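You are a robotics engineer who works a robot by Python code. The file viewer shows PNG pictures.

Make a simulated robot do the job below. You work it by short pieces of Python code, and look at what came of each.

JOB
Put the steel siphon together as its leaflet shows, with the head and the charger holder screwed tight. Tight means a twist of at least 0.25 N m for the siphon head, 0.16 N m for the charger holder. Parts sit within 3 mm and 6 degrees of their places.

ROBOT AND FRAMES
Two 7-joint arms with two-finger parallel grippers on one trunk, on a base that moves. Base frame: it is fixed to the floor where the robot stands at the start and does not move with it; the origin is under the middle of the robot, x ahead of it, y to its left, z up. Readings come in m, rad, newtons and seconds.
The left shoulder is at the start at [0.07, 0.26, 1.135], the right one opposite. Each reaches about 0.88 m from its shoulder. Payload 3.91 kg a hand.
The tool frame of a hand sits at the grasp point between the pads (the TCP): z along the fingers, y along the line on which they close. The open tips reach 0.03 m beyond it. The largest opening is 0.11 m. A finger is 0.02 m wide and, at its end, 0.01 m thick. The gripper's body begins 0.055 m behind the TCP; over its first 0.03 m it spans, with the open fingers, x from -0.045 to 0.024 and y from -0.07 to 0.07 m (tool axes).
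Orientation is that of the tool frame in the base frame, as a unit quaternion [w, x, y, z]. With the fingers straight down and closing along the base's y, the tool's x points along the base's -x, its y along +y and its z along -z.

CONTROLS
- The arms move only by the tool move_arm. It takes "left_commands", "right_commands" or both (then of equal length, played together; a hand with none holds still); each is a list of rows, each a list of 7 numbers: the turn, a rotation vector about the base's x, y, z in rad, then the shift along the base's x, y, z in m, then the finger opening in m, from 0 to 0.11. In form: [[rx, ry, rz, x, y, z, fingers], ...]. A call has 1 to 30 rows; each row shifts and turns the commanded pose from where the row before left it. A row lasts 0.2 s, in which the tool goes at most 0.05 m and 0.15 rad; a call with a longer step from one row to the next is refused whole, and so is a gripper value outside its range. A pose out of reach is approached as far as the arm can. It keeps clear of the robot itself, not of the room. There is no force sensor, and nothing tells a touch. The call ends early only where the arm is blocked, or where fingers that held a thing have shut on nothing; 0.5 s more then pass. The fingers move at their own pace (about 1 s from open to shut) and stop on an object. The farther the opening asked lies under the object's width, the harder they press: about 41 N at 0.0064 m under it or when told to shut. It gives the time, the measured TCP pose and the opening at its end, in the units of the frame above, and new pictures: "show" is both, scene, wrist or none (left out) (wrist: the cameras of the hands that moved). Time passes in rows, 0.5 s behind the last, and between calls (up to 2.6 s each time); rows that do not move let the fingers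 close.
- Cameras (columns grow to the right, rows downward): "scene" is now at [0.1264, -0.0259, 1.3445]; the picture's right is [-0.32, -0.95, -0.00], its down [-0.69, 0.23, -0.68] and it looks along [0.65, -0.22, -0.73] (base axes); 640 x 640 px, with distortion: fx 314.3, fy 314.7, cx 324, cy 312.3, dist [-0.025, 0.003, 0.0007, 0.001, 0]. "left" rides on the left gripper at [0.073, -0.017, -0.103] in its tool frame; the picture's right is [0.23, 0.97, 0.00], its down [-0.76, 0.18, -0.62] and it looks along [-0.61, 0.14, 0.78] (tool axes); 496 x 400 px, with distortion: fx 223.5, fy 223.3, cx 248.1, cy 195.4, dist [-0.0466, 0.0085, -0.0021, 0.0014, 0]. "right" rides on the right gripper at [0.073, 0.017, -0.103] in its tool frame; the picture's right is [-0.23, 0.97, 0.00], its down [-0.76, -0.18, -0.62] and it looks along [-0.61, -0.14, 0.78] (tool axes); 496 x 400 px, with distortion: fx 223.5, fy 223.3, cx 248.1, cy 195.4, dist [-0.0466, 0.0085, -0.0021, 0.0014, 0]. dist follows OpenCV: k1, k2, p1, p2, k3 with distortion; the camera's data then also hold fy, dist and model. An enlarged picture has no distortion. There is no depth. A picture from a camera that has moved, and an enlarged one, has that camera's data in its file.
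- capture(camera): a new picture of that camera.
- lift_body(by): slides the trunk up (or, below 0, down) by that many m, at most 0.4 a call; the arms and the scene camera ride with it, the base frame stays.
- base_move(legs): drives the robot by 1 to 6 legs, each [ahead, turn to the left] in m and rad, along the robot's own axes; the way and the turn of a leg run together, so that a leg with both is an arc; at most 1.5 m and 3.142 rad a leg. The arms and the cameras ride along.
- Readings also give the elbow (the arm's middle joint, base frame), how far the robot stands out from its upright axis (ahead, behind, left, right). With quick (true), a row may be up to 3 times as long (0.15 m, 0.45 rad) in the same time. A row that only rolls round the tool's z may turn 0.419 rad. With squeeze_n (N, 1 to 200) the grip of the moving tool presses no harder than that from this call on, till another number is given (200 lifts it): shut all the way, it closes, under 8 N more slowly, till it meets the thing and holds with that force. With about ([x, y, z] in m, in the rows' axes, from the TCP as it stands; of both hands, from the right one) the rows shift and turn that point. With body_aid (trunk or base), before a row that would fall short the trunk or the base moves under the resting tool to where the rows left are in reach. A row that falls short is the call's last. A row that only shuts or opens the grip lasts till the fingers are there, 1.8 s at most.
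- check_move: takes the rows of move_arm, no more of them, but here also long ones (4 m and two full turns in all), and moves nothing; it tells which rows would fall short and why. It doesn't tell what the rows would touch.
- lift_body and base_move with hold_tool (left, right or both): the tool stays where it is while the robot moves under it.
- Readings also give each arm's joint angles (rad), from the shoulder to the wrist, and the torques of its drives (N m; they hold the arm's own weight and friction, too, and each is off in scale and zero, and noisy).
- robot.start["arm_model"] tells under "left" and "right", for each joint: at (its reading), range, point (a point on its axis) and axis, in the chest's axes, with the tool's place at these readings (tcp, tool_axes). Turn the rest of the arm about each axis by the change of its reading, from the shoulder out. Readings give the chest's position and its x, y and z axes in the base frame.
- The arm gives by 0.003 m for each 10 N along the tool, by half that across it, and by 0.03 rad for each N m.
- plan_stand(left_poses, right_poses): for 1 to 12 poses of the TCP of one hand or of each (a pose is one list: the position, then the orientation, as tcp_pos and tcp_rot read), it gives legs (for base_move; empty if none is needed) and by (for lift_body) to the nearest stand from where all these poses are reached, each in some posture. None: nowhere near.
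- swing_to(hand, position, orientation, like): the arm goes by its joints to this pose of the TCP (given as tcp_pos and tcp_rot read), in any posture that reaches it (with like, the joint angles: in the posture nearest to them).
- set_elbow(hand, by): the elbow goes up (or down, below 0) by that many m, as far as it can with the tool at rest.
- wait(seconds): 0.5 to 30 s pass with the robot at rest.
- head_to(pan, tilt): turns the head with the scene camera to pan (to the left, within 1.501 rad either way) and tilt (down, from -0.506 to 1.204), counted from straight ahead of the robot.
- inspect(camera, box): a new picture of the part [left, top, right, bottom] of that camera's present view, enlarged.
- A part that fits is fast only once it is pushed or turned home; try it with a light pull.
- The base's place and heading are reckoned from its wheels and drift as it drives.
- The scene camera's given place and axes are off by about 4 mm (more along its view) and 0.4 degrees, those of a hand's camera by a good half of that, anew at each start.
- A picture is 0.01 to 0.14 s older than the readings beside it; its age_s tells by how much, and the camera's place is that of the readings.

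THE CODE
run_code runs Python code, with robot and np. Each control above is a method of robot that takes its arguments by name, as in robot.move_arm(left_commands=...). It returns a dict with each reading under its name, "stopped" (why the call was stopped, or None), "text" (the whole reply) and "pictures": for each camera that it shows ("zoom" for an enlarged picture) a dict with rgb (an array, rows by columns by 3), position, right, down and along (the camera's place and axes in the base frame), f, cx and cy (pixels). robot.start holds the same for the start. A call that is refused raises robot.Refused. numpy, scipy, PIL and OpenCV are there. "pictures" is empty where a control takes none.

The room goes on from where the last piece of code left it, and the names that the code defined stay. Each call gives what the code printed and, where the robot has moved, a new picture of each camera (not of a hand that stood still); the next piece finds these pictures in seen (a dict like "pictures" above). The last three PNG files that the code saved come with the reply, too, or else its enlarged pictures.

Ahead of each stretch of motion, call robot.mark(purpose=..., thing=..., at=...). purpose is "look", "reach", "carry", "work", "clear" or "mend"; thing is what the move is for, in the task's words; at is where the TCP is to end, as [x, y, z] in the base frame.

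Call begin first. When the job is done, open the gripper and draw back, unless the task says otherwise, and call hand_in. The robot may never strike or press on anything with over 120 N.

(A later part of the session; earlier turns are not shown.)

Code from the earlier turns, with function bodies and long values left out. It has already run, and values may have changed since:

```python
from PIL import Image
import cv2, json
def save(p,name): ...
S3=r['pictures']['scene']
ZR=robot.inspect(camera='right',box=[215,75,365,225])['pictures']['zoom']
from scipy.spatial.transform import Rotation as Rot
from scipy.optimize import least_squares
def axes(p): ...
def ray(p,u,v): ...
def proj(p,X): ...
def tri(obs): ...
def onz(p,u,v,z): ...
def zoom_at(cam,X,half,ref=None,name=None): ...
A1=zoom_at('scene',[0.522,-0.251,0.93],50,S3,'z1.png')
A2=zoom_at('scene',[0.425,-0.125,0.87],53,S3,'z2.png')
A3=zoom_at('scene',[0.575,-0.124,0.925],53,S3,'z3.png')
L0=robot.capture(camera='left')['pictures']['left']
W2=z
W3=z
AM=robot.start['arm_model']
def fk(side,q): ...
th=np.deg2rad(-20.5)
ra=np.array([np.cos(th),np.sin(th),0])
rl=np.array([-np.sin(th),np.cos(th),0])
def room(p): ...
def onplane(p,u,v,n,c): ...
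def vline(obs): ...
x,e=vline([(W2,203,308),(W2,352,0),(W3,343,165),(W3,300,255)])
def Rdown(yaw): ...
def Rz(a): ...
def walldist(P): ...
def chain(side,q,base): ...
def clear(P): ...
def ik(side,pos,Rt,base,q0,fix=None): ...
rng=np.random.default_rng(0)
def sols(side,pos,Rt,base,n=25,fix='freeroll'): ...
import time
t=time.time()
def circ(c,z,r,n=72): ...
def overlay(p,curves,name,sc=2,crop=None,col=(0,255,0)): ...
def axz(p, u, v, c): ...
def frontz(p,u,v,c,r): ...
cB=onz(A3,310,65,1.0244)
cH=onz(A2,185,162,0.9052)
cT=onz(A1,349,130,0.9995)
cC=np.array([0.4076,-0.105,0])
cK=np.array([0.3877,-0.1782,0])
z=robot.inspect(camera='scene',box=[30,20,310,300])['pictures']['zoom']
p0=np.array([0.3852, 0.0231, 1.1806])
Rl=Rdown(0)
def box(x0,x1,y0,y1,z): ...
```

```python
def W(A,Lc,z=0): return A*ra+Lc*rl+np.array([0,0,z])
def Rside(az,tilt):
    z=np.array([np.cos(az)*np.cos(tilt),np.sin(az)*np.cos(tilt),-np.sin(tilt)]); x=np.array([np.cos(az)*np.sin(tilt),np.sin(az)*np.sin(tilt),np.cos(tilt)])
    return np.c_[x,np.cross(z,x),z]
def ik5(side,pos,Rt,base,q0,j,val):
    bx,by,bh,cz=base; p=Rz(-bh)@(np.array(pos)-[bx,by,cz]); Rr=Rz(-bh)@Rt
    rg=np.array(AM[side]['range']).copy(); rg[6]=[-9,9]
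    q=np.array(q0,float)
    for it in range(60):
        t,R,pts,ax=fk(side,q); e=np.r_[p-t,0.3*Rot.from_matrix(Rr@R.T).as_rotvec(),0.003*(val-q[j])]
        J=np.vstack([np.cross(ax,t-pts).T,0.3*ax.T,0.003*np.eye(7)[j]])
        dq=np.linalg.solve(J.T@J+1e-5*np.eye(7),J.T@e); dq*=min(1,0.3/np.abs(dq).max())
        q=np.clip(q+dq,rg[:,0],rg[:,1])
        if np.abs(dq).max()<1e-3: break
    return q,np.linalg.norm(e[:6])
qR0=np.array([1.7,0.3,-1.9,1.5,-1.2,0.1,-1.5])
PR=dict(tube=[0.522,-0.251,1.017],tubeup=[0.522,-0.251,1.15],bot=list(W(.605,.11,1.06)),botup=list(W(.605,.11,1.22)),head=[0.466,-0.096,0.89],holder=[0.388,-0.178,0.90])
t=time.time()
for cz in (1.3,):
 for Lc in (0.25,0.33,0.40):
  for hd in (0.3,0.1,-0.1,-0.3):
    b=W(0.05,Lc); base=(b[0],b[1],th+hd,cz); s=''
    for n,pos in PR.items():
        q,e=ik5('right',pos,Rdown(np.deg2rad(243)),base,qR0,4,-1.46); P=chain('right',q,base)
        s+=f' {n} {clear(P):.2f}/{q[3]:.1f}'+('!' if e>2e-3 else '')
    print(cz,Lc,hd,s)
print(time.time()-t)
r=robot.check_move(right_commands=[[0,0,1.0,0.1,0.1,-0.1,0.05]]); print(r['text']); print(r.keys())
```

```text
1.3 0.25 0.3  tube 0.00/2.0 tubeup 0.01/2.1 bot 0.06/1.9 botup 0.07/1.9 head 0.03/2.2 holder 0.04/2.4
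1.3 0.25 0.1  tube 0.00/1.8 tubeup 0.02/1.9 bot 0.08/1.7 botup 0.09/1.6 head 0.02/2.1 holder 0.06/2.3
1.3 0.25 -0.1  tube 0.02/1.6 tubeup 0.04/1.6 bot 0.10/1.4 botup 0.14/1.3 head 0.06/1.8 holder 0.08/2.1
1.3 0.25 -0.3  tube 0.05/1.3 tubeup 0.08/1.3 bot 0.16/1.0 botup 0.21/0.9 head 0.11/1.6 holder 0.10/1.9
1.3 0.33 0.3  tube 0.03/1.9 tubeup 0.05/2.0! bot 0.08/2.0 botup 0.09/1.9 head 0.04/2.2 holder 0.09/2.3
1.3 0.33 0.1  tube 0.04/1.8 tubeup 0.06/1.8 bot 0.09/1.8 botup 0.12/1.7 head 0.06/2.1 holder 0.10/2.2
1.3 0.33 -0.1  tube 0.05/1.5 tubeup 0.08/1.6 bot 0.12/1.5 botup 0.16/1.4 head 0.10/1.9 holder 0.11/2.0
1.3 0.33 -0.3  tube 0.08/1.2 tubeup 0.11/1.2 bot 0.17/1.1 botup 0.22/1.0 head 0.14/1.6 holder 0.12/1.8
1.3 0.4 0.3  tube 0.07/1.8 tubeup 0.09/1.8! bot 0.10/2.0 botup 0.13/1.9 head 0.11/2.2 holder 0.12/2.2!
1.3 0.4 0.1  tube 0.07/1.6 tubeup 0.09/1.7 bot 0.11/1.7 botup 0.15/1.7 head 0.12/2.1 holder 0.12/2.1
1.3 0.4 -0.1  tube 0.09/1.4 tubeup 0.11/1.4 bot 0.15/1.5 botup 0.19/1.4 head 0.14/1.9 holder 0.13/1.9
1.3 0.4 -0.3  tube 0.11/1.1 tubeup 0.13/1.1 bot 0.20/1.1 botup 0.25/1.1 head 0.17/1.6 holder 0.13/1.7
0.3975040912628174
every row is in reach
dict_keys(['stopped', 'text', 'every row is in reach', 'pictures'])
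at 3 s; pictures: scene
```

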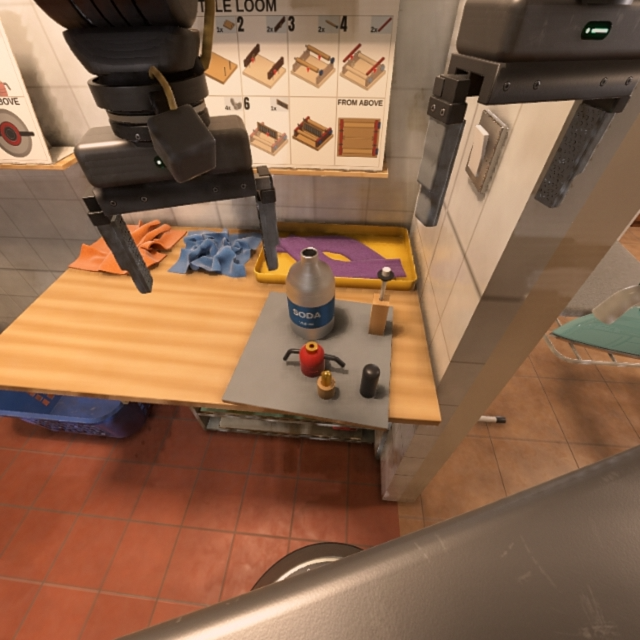

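```python
qL0=np.array([0.8,0.6,-0.8,1.2,0,0,-1.5])
for cz in (1.2,1.28):
 for A in (0.05,):
  for Lc in (0.42,0.47,0.52):
   for hd in (-0.3,-0.42,-0.55):
    b=W(A,Lc); base=(b[0],b[1],th+hd,cz); s=''
    for n,pos in PR.items():
        q,e=ik5('right',pos,Rdown(np.deg2rad(243)),base,qR0,4,-1.46); P=chain('right',q,base)
        s+=f' {n} {clear(P):.2f}/{q[3]:.1f}'+('!' if e>2e-3 else '')
    q,e=ik5('left',W(.605,.125,.9),Rside(th-np.pi/2+0.2,0.15),base,qL0,4,0); P=chain('left',q,base)
    print(cz,A,Lc,hd,s,'| L',q.round(1),round(e,3),room(P[1]))
```

```text
1.2 0.05 0.42 -0.3  tube 0.13/1.1 tubeup 0.13/0.9 bot 0.23/1.1 botup 0.29/0.8 head 0.17/1.8 holder 0.15/1.9 | L [ 0.9  0.2 -1.4  1.4 -0.  -0.1 -2.2] 0.0 [0.5   0.609 0.979]
1.2 0.05 0.42 -0.42  tube 0.13/0.8 tubeup 0.15/0.6! bot 0.28/0.8 botup 0.33/0.6! head 0.19/1.6 holder 0.15/1.7 | L [ 0.8  0.4 -1.3  1.5 -0.  -0.1 -2.2] 0.0 [0.518 0.614 0.965]
1.2 0.05 0.42 -0.55  tube 0.14/0.4! tubeup 0.18/0.5! bot 0.23/0.4! botup 0.27/0.4! head 0.21/1.5 holder 0.16/1.5 | L [ 0.7  0.5 -1.2  1.6  0.  -0.2 -2.3] 0.0 [0.533 0.617 0.953]
1.2 0.05 0.47 -0.3  tube 0.13/0.9 tubeup 0.13/0.7! bot 0.26/1.1 botup 0.31/0.8! head 0.20/1.7 holder 0.16/1.7 | L [ 1.   0.1 -1.4  1.2 -0.  -0.  -2.2] 0.0 [0.492 0.606 0.984]
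1.2 0.05 0.47 -0.42  tube 0.13/0.4 tubeup 0.18/0.6! bot 0.29/0.7 botup 0.35/0.6! head 0.21/1.6 holder 0.16/1.6 | L [ 0.9  0.2 -1.3  1.4 -0.  -0.1 -2.2] 0.0 [0.513 0.613 0.969]
1.2 0.05 0.47 -0.55  tube 0.16/0.4! tubeup 0.18/0.4! bot 0.29/0.4! botup 0.32/0.4! head 0.23/1.4 holder 0.16/1.4 | L [ 0.8  0.4 -1.2  1.5  0.  -0.2 -2.3] 0.0 [0.532 0.617 0.954]
1.2 0.05 0.52 -0.3  tube 0.13/0.6 tubeup 0.19/0.6! bot 0.29/1.0 botup 0.34/0.7! head 0.22/1.7 holder 0.16/1.6 | L [ 1.  -0.1 -1.4  1.  -0.   0.  -2.2] 0.0 [0.477 0.599 0.995]
1.2 0.05 0.52 -0.42  tube 0.15/0.4! tubeup 0.20/0.5! bot 0.29/0.6 botup 0.36/0.6! head 0.23/1.5 holder 0.16/1.5 | L [ 0.9  0.1 -1.3  1.2 -0.  -0.1 -2.2] 0.0 [0.503 0.61  0.977]
1.2 0.05 0.52 -0.55  tube 0.16/0.3! tubeup 0.16/0.3! bot 0.32/0.4! botup 0.33/0.3! head 0.24/1.3 holder 0.16/1.3 | L [ 0.8  0.3 -1.2  1.3  0.  -0.2 -2.3] 0.0 [0.525 0.616 0.96 ]
1.28 0.05 0.42 -0.3  tube 0.12/1.0 tubeup 0.13/1.0 bot 0.21/1.1 botup 0.27/1.0 head 0.17/1.7 holder 0.14/1.7 | L [ 0.8  0.1 -1.3  1.1 -0.   0.1 -2.3] 0.0 [0.462 0.588 1.019]
1.28 0.05 0.42 -0.42  tube 0.13/0.7 tubeup 0.13/0.7 bot 0.26/0.8 botup 0.29/0.7 head 0.19/1.5 holder 0.14/1.6 | L [ 0.7  0.3 -1.2  1.3  0.   0.  -2.4] 0.0 [0.48  0.598 1.005]
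1.28 0.05 0.42 -0.55  tube 0.13/0.3! tubeup 0.15/0.4! bot 0.25/0.4! botup 0.26/0.5! head 0.21/1.3 holder 0.14/1.4 | L [ 0.6  0.4 -1.1  1.4  0.  -0.  -2.4] 0.0 [0.493 0.604 0.992]
1.28 0.05 0.47 -0.3  tube 0.13/0.8 tubeup 0.13/0.9 bot 0.24/1.1 botup 0.29/1.0 head 0.20/1.6 holder 0.14/1.6 | L [ 0.8 -0.  -1.3  0.9 -0.   0.2 -2.3] 0.0 [0.453 0.58  1.029]
1.28 0.05 0.47 -0.42  tube 0.13/0.3 tubeup 0.13/0.5! bot 0.29/0.8 botup 0.29/0.6 head 0.21/1.4 holder 0.14/1.5 | L [ 0.8  0.1 -1.2  1.1  0.   0.1 -2.4] 0.0 [0.474 0.594 1.012]
1.28 0.05 0.47 -0.55  tube 0.15/0.3! tubeup 0.17/0.4! bot 0.27/0.3! botup 0.31/0.5! head 0.22/1.2 holder 0.14/1.3 | L [ 0.7  0.3 -1.1  1.3  0.  -0.  -2.4] 0.0 [0.491 0.603 0.995]
1.28 0.05 0.52 -0.3  tube 0.13/0.5 tubeup 0.13/0.5 bot 0.27/1.0 botup 0.29/0.9 head 0.22/1.5 holder 0.14/1.5 | L [ 0.9 -0.2 -1.3  0.6  0.   0.3 -2.3] 0.0 [0.432 0.561 1.052]
1.28 0.05 0.52 -0.42  tube 0.14/0.3! tubeup 0.17/0.5! bot 0.29/0.6 botup 0.31/0.6! head 0.23/1.3 holder 0.14/1.3 | L [ 0.8 -0.  -1.2  0.9  0.   0.1 -2.4] 0.0 [0.462 0.585 1.026]
1.28 0.05 0.52 -0.55  tube 0.16/0.2! tubeup 0.17/0.3! bot 0.30/0.3! botup 0.34/0.4! head 0.23/1.1 holder 0.14/1.1 | L [ 0.7  0.2 -1.1  1.1  0.   0.  -2.4] 0.0 [0.484 0.599 1.004]
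at 3 s; pictures: none, as the robot has not moved
```

```python
robot.mark(purpose='look',thing='floor on the way to the stand',at=[0.3852, 0.0231, 1.1806])
r=robot.head_to(pan=1.15,tilt=1.0); S4=r['pictures']['scene']
tb=W(0.05,0.43); print(tb)
overlay(S4,[circ(tb,0,0.3),circ(tb/2,0,0.3)],'z1.png',1)
overlay(L0,[circ(tb,0,0.3)],'z2.png',1);
```

```text
[0.19742278 0.38525867 0.        ]
at 5 s; pictures: scene, z1.png, z2.png
```

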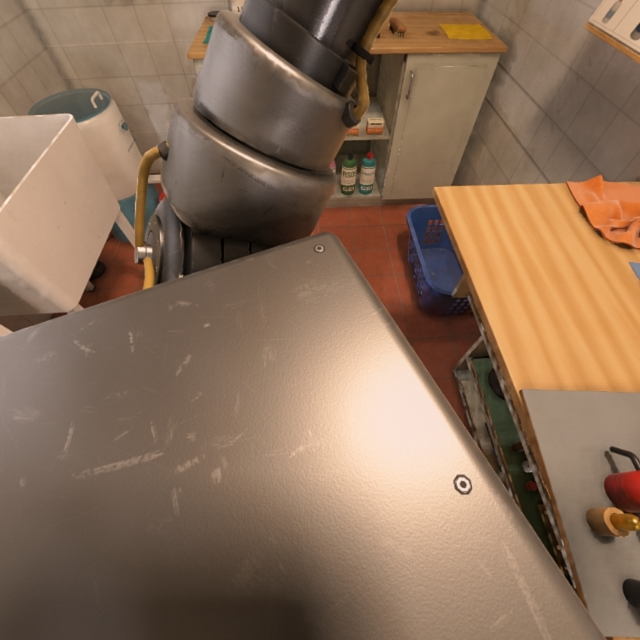

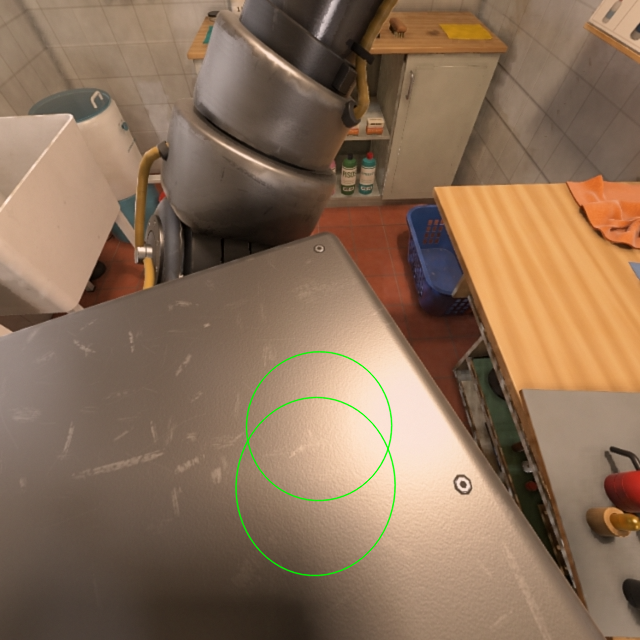

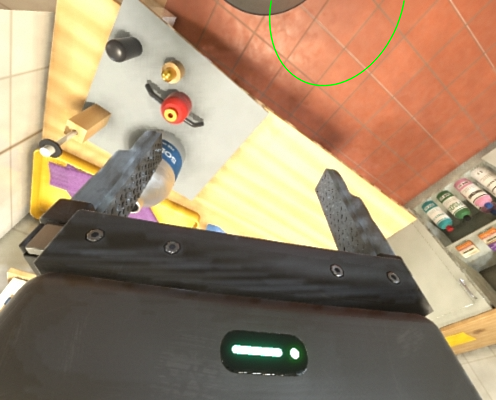

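```python
print('cart',room(onz(S4,72,115,0.8)),room(onz(S4,75,312,0.15)),room(onz(S4,98,272,0.0)))
def brief(r):
    for k in ('stopped','time_s','left_tcp_pos','left_tcp_rot','left_width','left_joint angles','left_joint torques','left_elbow','right_tcp_pos','right_tcp_rot','right_width','right_joint angles','right_joint torques','right_elbow','robot x, y, heading','chest position','stands out'):
        print(k,r.get(k))
robot.mark(purpose='reach',thing='siphon bottle and riser tube',at=[0.523,-0.251,1.017])
r=robot.set_elbow(hand='right',by=0.04); brief(r)
e=np.array(r['right_elbow']); print('elbow radius',np.hypot(*e[:2]))
```

```text
cart [-0.765  1.313  0.8  ] [-1.033  0.921  0.15 ] [-1.138  1.291  0.   ]
stopped None
time_s 5.7
left_tcp_pos [0.3847, 0.0233, 1.1807]
left_tcp_rot [0.0, 0.0, 1.0, 0.0]
left_width 0.1099
left_joint angles [2.581, 0.089, -1.824, 1.808, -1.122, 0.937, -2.902]
left_joint torques [13.65, 6.23, 4.08, -5.77, -0.04, 0.14, 0.13]
left_elbow [0.2793, 0.2637, 1.4499]
right_tcp_pos [0.3181, -0.2191, 1.2484]
right_tcp_rot [0.0, 0.0, 1.0, 0.0]
right_width 0.1102
right_joint angles [2.901, 0.534, -1.957, 2.079, -1.363, 1.145, 3.007]
right_joint torques [10.28, -2.95, 2.49, -5.9, 0.08, 0.03, 0.03]
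right_elbow [0.1634, -0.426, 1.4622]
robot x, y, heading [-0.0014, -0.0013, -0.005]
chest position [-0.0007, 0.0011, 1.1338]
stands out [0.435, 0.284, 0.33, 0.502]
elbow radius 0.45626259982602124
at 6 s; pictures: scene
```

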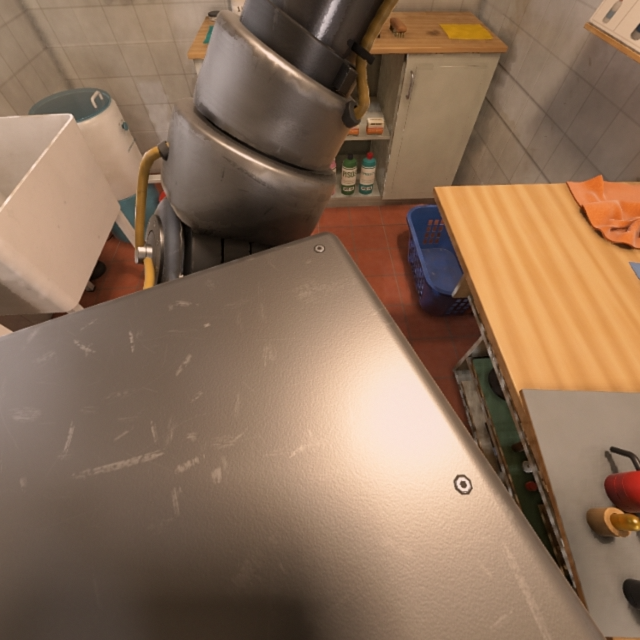

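```python
def simlegs(legs,p0=(0,0,0)):
    x,y,h=p0; out=[]
    for d,a in legs:
        for i in range(40):
            x+=d/40*np.cos(h+a/80);y+=d/40*np.sin(h+a/80);h+=a/40;out.append((x,y,h))
    return np.array(out)
qr=np.array(r['right_joint angles']); ql=np.array(r['left_joint angles'])
for l1 in ([-0.2,0.9],[-0.24,0.9],[-0.16,0.5],[-0.18,0.7]):
    def f(v):
        e=simlegs([l1,[v[0],v[1]]])[-1]; return e[:2]-tb[:2]
    v=least_squares(f,[0.6,0]).x
    legs=[l1,list(v),[0,th-0.27-l1[1]-v[1]]]
    P=simlegs(legs)
    c=[min(clear(chain('right',qr,(*p,1.134))),clear(chain('left',ql,(*p,1.134)))) for p in P]
    print(np.round(legs,3).tolist(),'wall',round(min(c),3),'maxA',(P[:,:2]@ra[:2]).max().round(3),'minA',(P[:,:2]@ra[:2]).min().round(3))
robot.mark(purpose='look',thing='room behind the robot',at=[0.3181, -0.2191, 1.2484])
r=robot.head_to(pan=-1.5,tilt=0.5); S5=r['pictures']['scene']
```

```text
[[-0.2, 0.9], [0.599, 0.002], [0.0, -1.53]] wall 0.14 maxA 0.05 minA -0.134
[[-0.24, 0.9], [0.634, -0.051], [0.0, -1.477]] wall 0.142 maxA 0.05 minA -0.16
[[-0.16, 0.5], [0.564, 0.76], [0.0, -1.888]] wall 0.124 maxA 0.051 minA -0.13
[[-0.18, 0.7], [0.578, 0.374], [0.0, -1.702]] wall 0.14 maxA 0.05 minA -0.134
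at 8 s; pictures: scene
```

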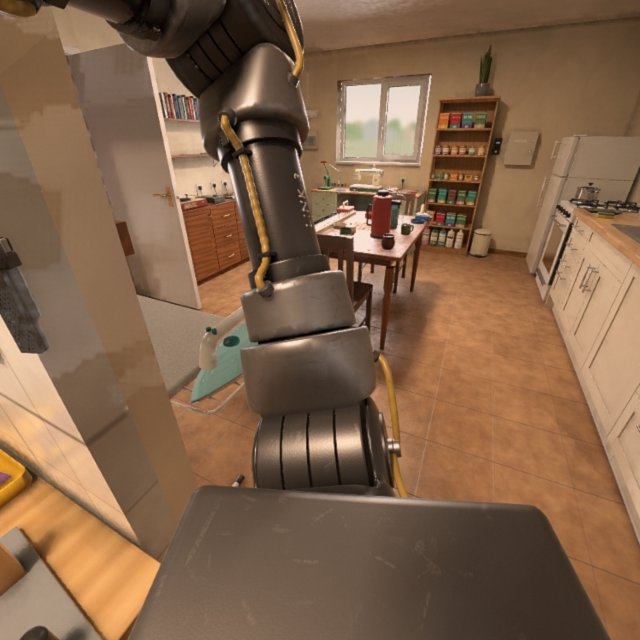

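```python
print(room(onz(S5,603,440,0)),room(onz(S5,639,639,0)))
robot.mark(purpose='reach',thing='siphon bottle and riser tube',at=[0.523,-0.251,1.017])
r=robot.head_to(pan=-0.38,tilt=0.78)
r=robot.base_move(legs=[[-0.2,0.9],[0.6,0.0],[0.0,-1.53]]); brief(r)
```

```text
[-0.794 -1.691  0.   ] [-0.679 -0.802  0.   ]
stopped None
time_s 19.8
left_tcp_pos [0.5365, 0.1776, 1.1811]
left_tcp_rot [0.0, 0.325, 0.946, 0.0]
left_width 0.1099
left_joint angles [2.581, 0.091, -1.824, 1.812, -1.122, 0.935, -2.902]
left_joint torques [13.22, 6.81, 4.4, -5.63, 0.08, 0.08, 0.21]
left_elbow [0.5991, 0.4346, 1.4504]
right_tcp_pos [0.3335, 0.027, 1.2491]
right_tcp_rot [0.0, 0.324, 0.946, 0.001]
right_width 0.1102
right_joint angles [2.901, 0.534, -1.955, 2.075, -1.368, 1.145, 3.004]
right_joint torques [10.49, -3.1, 2.61, -5.82, -0.05, 0.04, 0.01]
right_elbow [0.0831, -0.0406, 1.4597]
robot x, y, heading [0.2183, 0.3956, -0.657]
chest position [0.2183, 0.3978, 1.135]
stands out [0.436, 0.284, 0.331, 0.501]
at 20 s; pictures: scene, right, left
```

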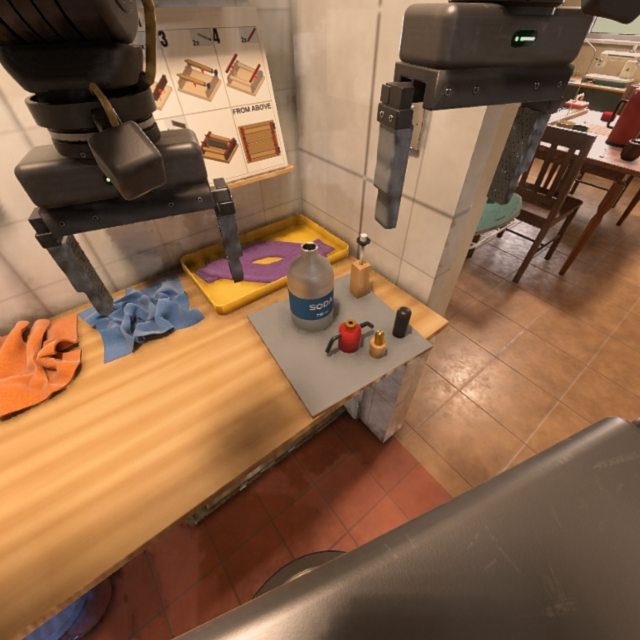

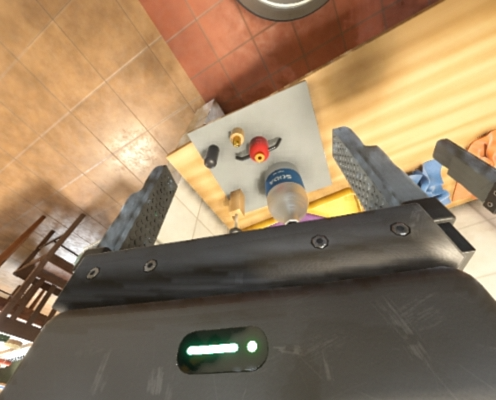

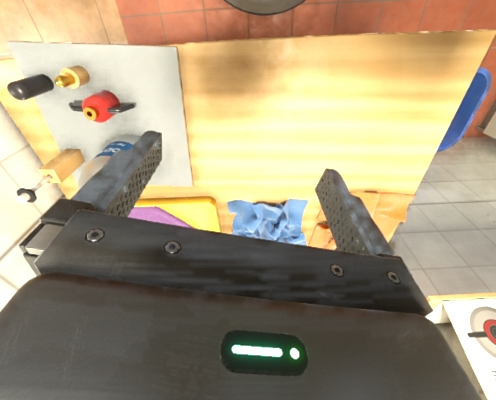

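```python
ST=r
S6=seen['scene'];R6=seen['right'];L6=seen['left']
B1=zoom_at('scene',[0.49,-0.14,0.925],72,S6,'z1.png')
B2=zoom_at('right',[0.49,-0.14,0.93],60,R6,None)
B3=zoom_at('left',[0.47,-0.15,0.92],75,L6,None)
overlay(B2,[],'z2.png',2);overlay(B3,[],'z3.png',2);
```

```text
at 20 s; pictures: z1.png, z2.png, z3.png
```

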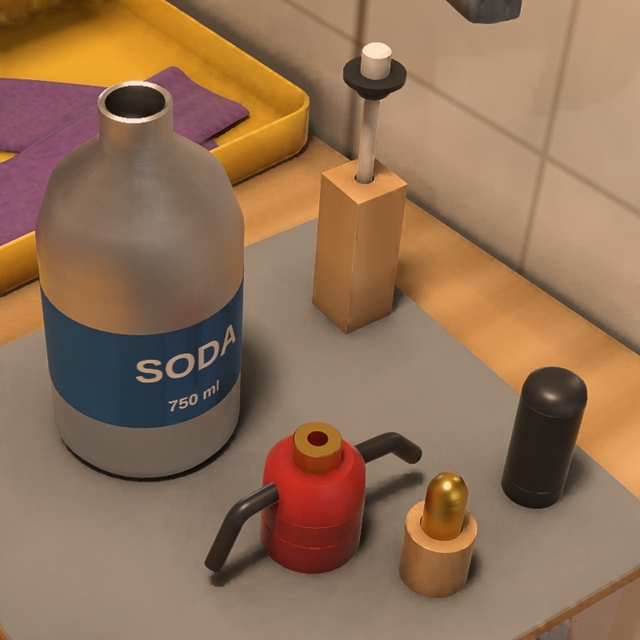

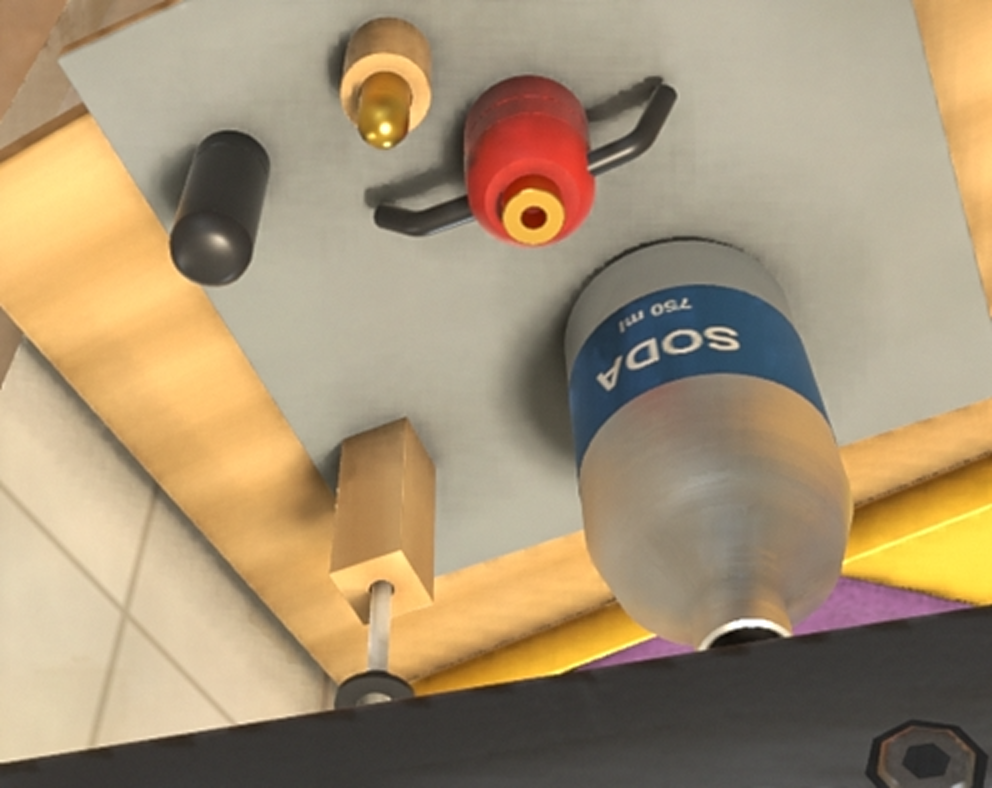

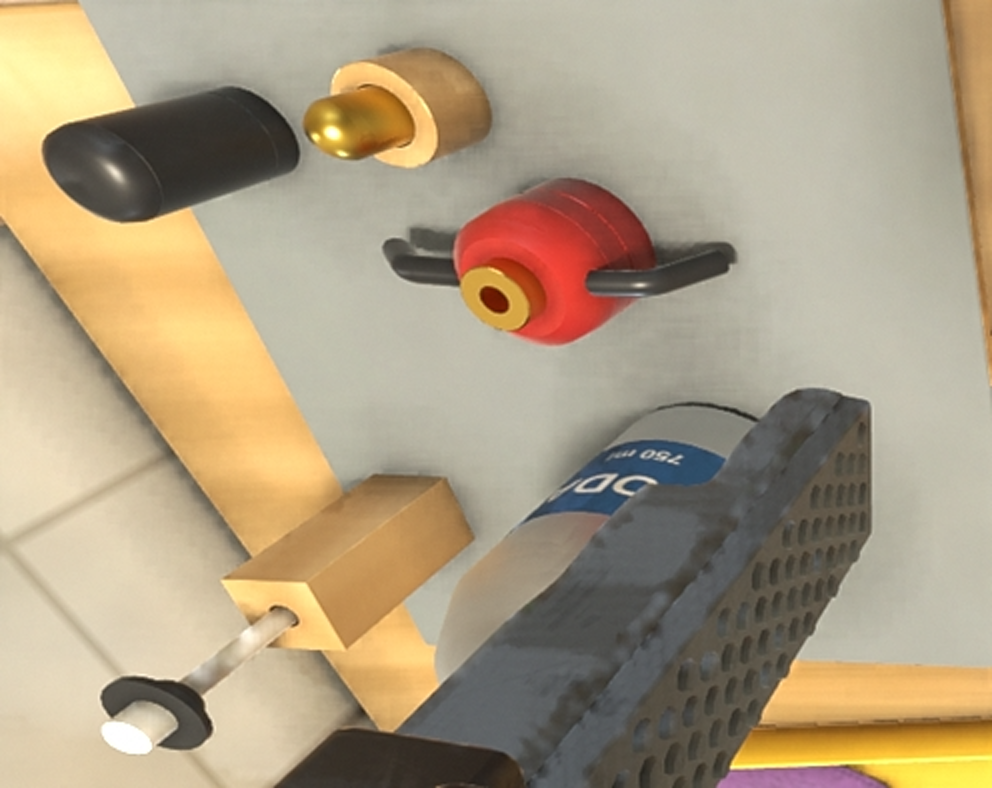

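```python
def h(p,u,v,sc=2): return (p,(u+0.5)/sc-0.5,(v+0.5)/sc-0.5)
print('head top',tri([(B1,317.5,438.5),h(B2,533,216),h(B3,494,298)]))
print('tube top',tri([(B1,377,50),h(B3,126,737)]))
print('block corner front-left top',tri([(B1,358,205),h(B2,401,550),h(B3,307,584)]))
print('block corner front-left bottom',tri([(B1,346,333),h(B2,406,418),h(B3,445,478)]))
print('block hole',tri([(B1,365,178),h(B2,381,588),h(B3,284,617)]))
print('holder',tri([(B1,555,398),h(B2,211,243),h(B3,104,171)]))
print('charger',tri([(B1,447,494),h(B2,383,122),h(B3,340,128)]))
print('mouth',onz(B1,135,102,1.0244), 'head',onz(B1,317.5,438.5,0.9052),'tube',onz(B1,377,50,0.9995))
print('mouth front',tri([(B1,139,123),h(B2,744,617)]))
print('lever',tri([(B1,213,566),h(B2,666,92),h(B3,720,258)]),'spout',tri([(B1,416,458),h(B2,380,214),h(B3,397,248)]))
print('7 of 750',tri([(B1,172,404),h(B2,686,303),h(B3,677,459)]), 'old', tri([(A3,260,490),(ZR,327,221)]))
```

```text
head top (array([ 0.4646, -0.0902,  0.9039]), [0.0019, 0.0026, 0.0012])
tube top (array([ 0.518 , -0.2426,  1.0027]), [0.0004, 0.0004])
block corner front-left top (array([ 0.5122, -0.2262,  0.9249]), [0.0011, 0.0019, 0.0008])
block corner front-left bottom (array([ 0.5116, -0.226 ,  0.8387]), [0.0015, 0.002, 0.0006])
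block hole (array([ 0.5183, -0.247 ,  0.9258]), [0.0013, 0.0022, 0.0009])
holder (array([ 0.3843, -0.1709,  0.901 ]), [0.0014, 0.0025, 0.0011])
charger (array([ 0.4058, -0.0995,  0.8923]), [0.0018, 0.0024, 0.0011])
mouth [ 0.57398478 -0.12096019  1.0244    ] head [ 0.46548827 -0.09121789  0.9052    ] tube [ 0.52030495 -0.24833523  0.9995    ]
mouth front (array([ 0.5627, -0.1087,  1.023 ]), [0.0021, 0.0021])
lever (array([ 0.489 , -0.0413,  0.8524]), [0.0018, 0.0025, 0.0014]) spout (array([ 0.4364, -0.1445,  0.8567]), [0.0013, 0.002, 0.0009])
7 of 750 (array([ 0.5376, -0.087 ,  0.8911]), [0.0017, 0.0024, 0.0013]) old (array([ 0.538 , -0.0934,  0.8885]), [0.0014, 0.0014])
at 20 s; pictures: none, as the robot has not moved
```

```python
robot.mark(purpose='reach',thing='siphon bottle and riser tube',at=[0.519,-0.245,1.02])
ST=robot.lift_body(by=0.14); brief(ST)
def qR(q): return Rot.from_quat([q[1],q[2],q[3],q[0]]).as_matrix()
def pose(side,r=None):
    r=r or ST; return np.array(r[side+'_tcp_pos'],float),qR(r[side+'_tcp_rot'])
def rows(p,R,path):
    out=[]
    for p1,R1,w in path:
        out.append([*Rot.from_matrix(R1@R.T).as_rotvec(),*(np.array(p1)-p),w]); p,R=np.array(p1,float),R1
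    out=np.array(out); return out.round(5).tolist()
def Rx_(az): return Rdown(az-np.pi)   # fingers down, tool x at azimuth az
def azx(R): return np.arctan2(R[1,0],R[0,0])
def ease(s): s=np.clip(s,0,1); return s*s*(3-2*s)
def bez(P,s):
    P=[np.array(p,float) for p in P]
    while len(P)>1: P=[a+(b-a)*s for a,b in zip(P[:-1],P[1:])]
    return P[0]
def stepinfo(rw): a=np.array(rw); return len(a),np.linalg.norm(a[:,:3],axis=1).max().round(3),np.linalg.norm(a[:,3:6],axis=1).max().round(3)
cB=np.array([0.573,-0.1195,0]); cT=np.array([0.519,-0.2455,1.001])
azL=np.deg2rad(-100); tiltL=np.deg2rad(10); RL=Rside(azL,tiltL); dL=np.array([np.cos(azL),np.sin(azL),0])
gL=cB-0.008*dL+[0,0,0.892]; preL=gL-0.095*RL[:,2]
pl,Rl=pose('left'); pr,Rr=pose('right'); a0=azx(Rl); print(np.rad2deg(a0))
N=21; pathL=[];pathR=[]
ar0=azx(Rr); arT=np.deg2rad(63+360); midR=W(0.50,0.03,1.19)
for i in range(1,N+1):
    s=i/N; s2=0.5*s+0.5*ease(s)
    az=a0+(azL+2*np.pi-a0)*(1-(1-s)**1.35); tl=np.pi/2+(tiltL-np.pi/2)*ease(s)
    pathL.append((bez([pl,preL+[0,0.03,0.2],preL-0.05*RL[:,2]+[0,0,0.03],preL],s2),Rside(az,tl),0.11))
    pathR.append((pr+(midR-pr)*s2,Rx_(ar0+0.147*i),0.11+(0.05-0.11)*min(1,2*s)))
rl_=rows(pl,Rl,pathL); rr_=rows(pr,Rr,pathR); print(stepinfo(rl_),stepinfo(rr_))
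print(robot.check_move(left_commands=rl_,right_commands=rr_)['text'])
def base_now(r=None):
    r=r or ST; c=r['chest position']; ax=r['chest axes']; return (c[0],c[1],np.arctan2(ax[0][1],ax[0][0]),c[2])
def simpath(side,path,every=3):
    q=np.array(ST[side+'_joint angles']); b=base_now()
    for i,(p,R,w) in enumerate(path):
        q,e=ik(side,p,R,b,q); P=chain(side,q,b)
        if i%every==0 or i==len(path)-1: print(i,q.round(2),round(e,4),'elbow',room(P[1]),'wrist',room(P[3]),'wall',round(clear(P),3))
simpath('left',pathL); simpath('right',pathR)
```

```text
stopped None
time_s 22.1
left_tcp_pos [0.5374, 0.1775, 1.3196]
left_tcp_rot [0.0, 0.323, 0.946, 0.001]
left_width 0.1099
left_joint angles [2.58, 0.093, -1.826, 1.81, -1.122, 0.935, -2.904]
left_joint torques [14.17, 5.95, 4.05, -6.03, 0.01, 0.2, 0.13]
left_elbow [0.5998, 0.4347, 1.5912]
right_tcp_pos [0.3343, 0.0272, 1.3883]
right_tcp_rot [-0.001, 0.324, 0.946, 0.002]
right_width 0.1102
right_joint angles [2.901, 0.536, -1.953, 2.08, -1.365, 1.143, 3.007]
right_joint torques [10.66, -3.17, 2.51, -6.08, -0.11, 0.08, 0.0]
right_elbow [0.0812, -0.042, 1.6037]
robot x, y, heading [0.2183, 0.3956, -0.657]
chest position [0.2177, 0.396, 1.2743]
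stands out [0.437, 0.284, 0.331, 0.503]
142.29636350589897
(21, np.float64(0.146), np.float64(0.033)) (21, np.float64(0.147), np.float64(0.018))
every row is in reach
0 [ 2.53  0.07 -1.83  1.79 -1.13  0.9  -2.78] 0.0 elbow [0.424 0.604 1.58 ] wrist [0.451 0.343 1.493] wall 0.524
3 [ 2.3   0.02 -1.85  1.66 -1.12  0.81 -2.47] 0.0 elbow [0.478 0.567 1.519] wrist [0.506 0.31  1.421] wall 0.49
6 [ 2.    0.06 -1.84  1.54 -1.02  0.68 -2.2 ] 0.0 elbow [0.54  0.566 1.425] wrist [0.569 0.304 1.325] wall 0.484
9 [ 1.7   0.19 -1.79  1.53 -0.79  0.47 -1.99] 0.0 elbow [0.58  0.604 1.317] wrist [0.607 0.331 1.214] wall 0.511
12 [ 1.41  0.32 -1.75  1.57 -0.47  0.22 -1.94] 0.0 elbow [0.583 0.652 1.209] wrist [0.605 0.367 1.104] wall 0.547
15 [ 1.11  0.37 -1.66  1.56 -0.17  0.04 -2.05] 0.0 elbow [0.552 0.68  1.111] wrist [0.575 0.386 1.013] wall 0.566
18 [ 0.91  0.33 -1.61  1.51  0.11 -0.06 -2.17] 0.0 elbow [0.515 0.677 1.049] wrist [0.54  0.382 0.956] wall 0.562
20 [ 0.85  0.3  -1.6   1.49  0.2  -0.1  -2.22] 0.0 elbow [0.5   0.669 1.03 ] wrist [0.526 0.373 0.942] wall 0.553
0 [ 2.88  0.54 -1.96  2.08 -1.36  1.12  2.86] 0.0 elbow [ 0.098 -0.013  1.6  ] wrist [0.309 0.139 1.573] wall 0.362
3 [ 2.81  0.55 -1.98  2.08 -1.34  1.04  2.41] 0.0 elbow [ 0.119 -0.023  1.59 ] wrist [0.332 0.126 1.55 ] wall 0.341
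6 [ 2.72  0.55 -2.04  2.06 -1.31  0.93  1.95] 0.0 elbow [ 0.146 -0.033  1.577] wrist [0.362 0.109 1.52 ] wall 0.312
9 [ 2.63  0.54 -2.11  2.02 -1.27  0.82  1.46] 0.0 elbow [ 0.174 -0.039  1.562] wrist [0.396 0.09  1.485] wall 0.282
12 [ 2.56  0.51 -2.22  1.94 -1.19  0.74  0.96] 0.0 elbow [ 0.202 -0.039  1.549] wrist [0.431 0.07  1.45 ] wall 0.255
15 [ 2.5   0.46 -2.33  1.86 -1.09  0.69  0.46] 0.0 elbow [ 0.227 -0.032  1.54 ] wrist [0.462 0.051 1.418] wall 0.232
18 [ 2.45  0.41 -2.45  1.78 -0.98  0.68 -0.  ] 0.0 elbow [ 0.248 -0.021  1.533] wrist [0.488 0.037 1.392] wall 0.217
20 [ 2.43  0.38 -2.51  1.74 -0.91  0.69 -0.3 ] 0.0 elbow [ 0.258 -0.015  1.53 ] wrist [0.5  0.03 1.38] wall 0.21
at 22 s; pictures: scene, right, left
```

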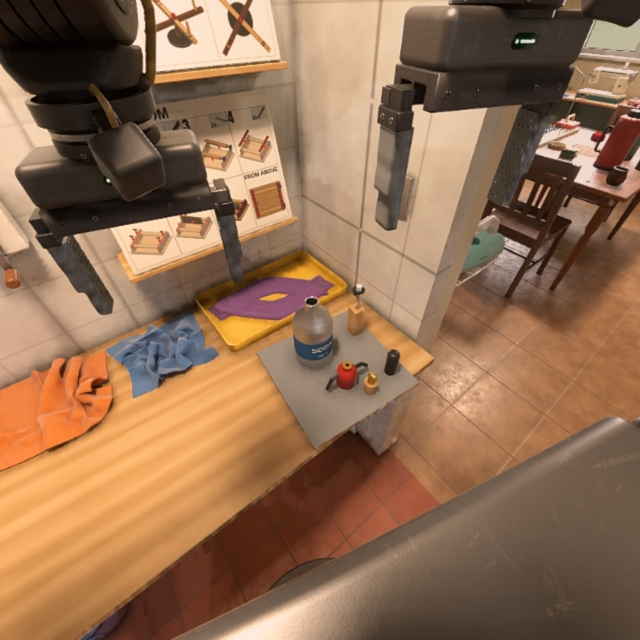

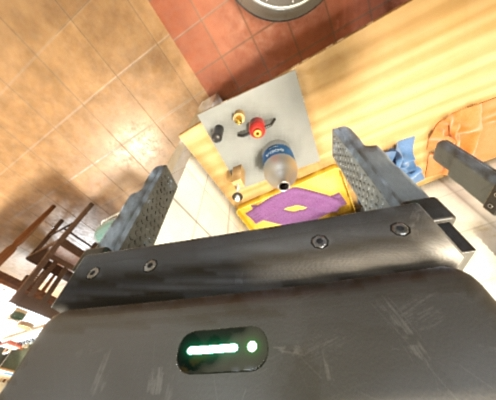

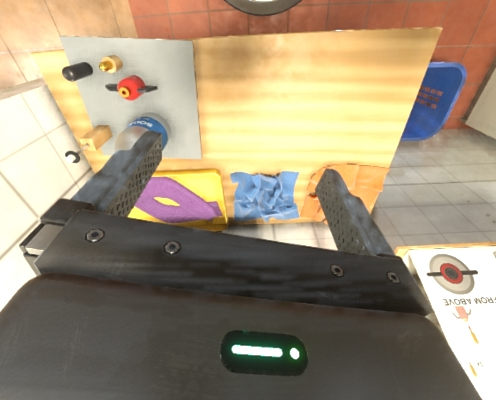

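```python
S7=seen['scene'];R7=seen['right'];L7=seen['left']
X,e=tri([(S3,388,174),(S7,296,221),(S6,293,168)]); print('shelf',room(X),e)
C1=zoom_at('scene',[0.49,-0.14,0.925],62,S7,'z1.png')
C2=zoom_at('right',[0.49,-0.14,0.93],52,R7,None); overlay(C2,[],'z2.png',2)
if room(X)[0]>0.79:
    robot.mark(purpose='reach',thing='siphon bottle',at=gL.tolist())
    ST=robot.move_arm(left_commands=rl_,right_commands=rr_); brief(ST); print(preL,midR)
```

```text
shelf [ 0.842 -0.061  1.059] [0.0033, 0.0032, 0.0005]
stopped None
time_s 27.0
left_tcp_pos [0.5894, -0.0172, 0.9098]
left_tcp_rot [-0.49, -0.493, 0.588, -0.413]
left_width 0.1099
left_joint angles [0.841, 0.298, -1.566, 1.497, 0.168, -0.112, -2.236]
left_joint torques [19.7, -0.64, 7.43, 4.76, 1.76, 0.59, 0.2]
left_elbow [0.6994, 0.4545, 1.0272]
right_tcp_pos [0.4784, -0.1468, 1.1909]
right_tcp_rot [-0.002, 0.937, -0.35, 0.0]
right_width 0.0503
right_joint angles [2.325, 0.469, -2.267, 1.702, -1.183, 0.613, -0.398]
right_joint torques [23.69, -1.94, 4.43, -4.46, -0.02, 0.04, 0.0]
right_elbow [0.2312, -0.1365, 1.4978]
robot x, y, heading [0.2183, 0.3956, -0.657]
chest position [0.2172, 0.3968, 1.2743]
stands out [0.64, 0.284, 0.406, 0.491]
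[ 0.59063514 -0.01948614  0.90849658] [ 0.47884232 -0.14700352  1.19      ]
at 27 s; pictures: scene, right, left, z1.png, z2.png
```

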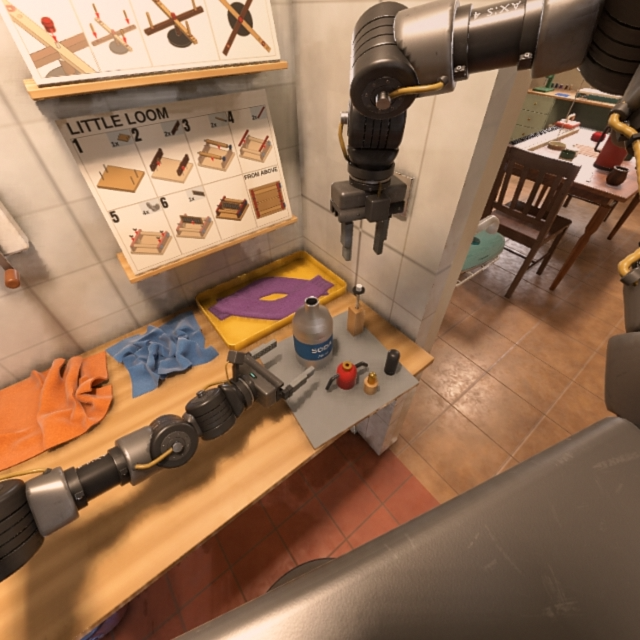

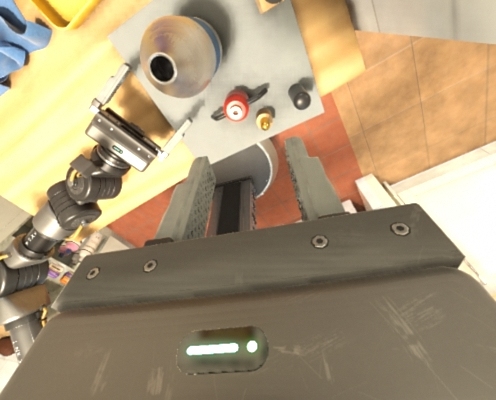

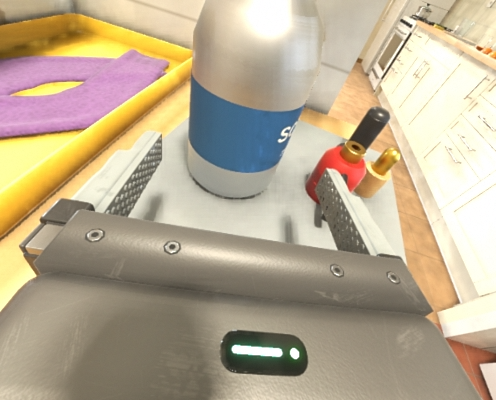

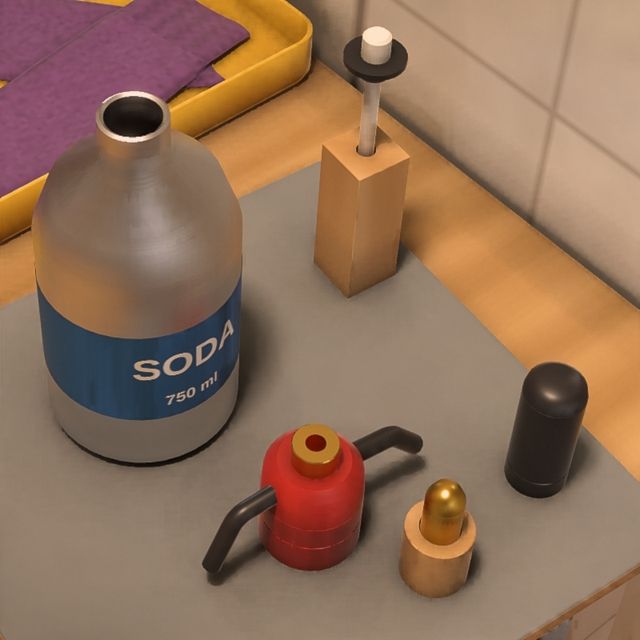

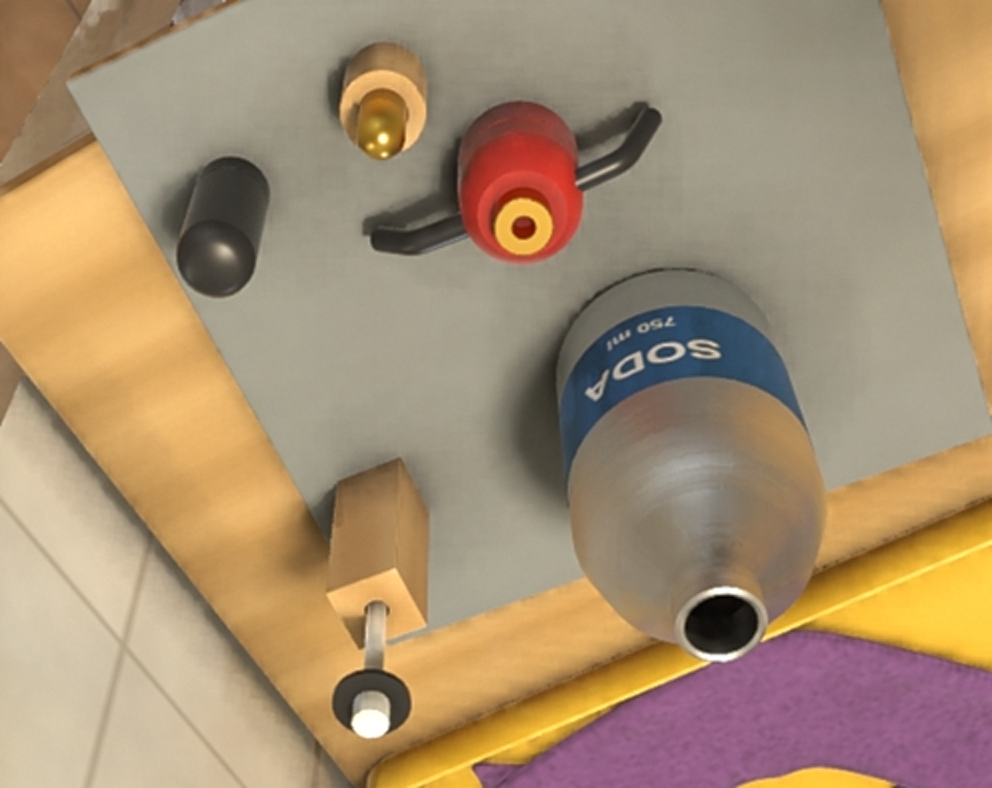

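```python
S8=seen['scene'];R8=seen['right'];L8=seen['left']; ST8=ST
D2=robot.inspect(camera='right',box=[132,0,324,155])['pictures']['zoom']; overlay(D2,[],'z1.png',2)
D3=robot.inspect(camera='left',box=[170,30,418,230])['pictures']['zoom']; overlay(D3,[],'z2.png',2)
D1=robot.inspect(camera='scene',box=[235,270,405,440])['pictures']['zoom']; save(D1,'z3.png')
```

```text
at 27 s; pictures: z1.png, z2.png, z3.png
```

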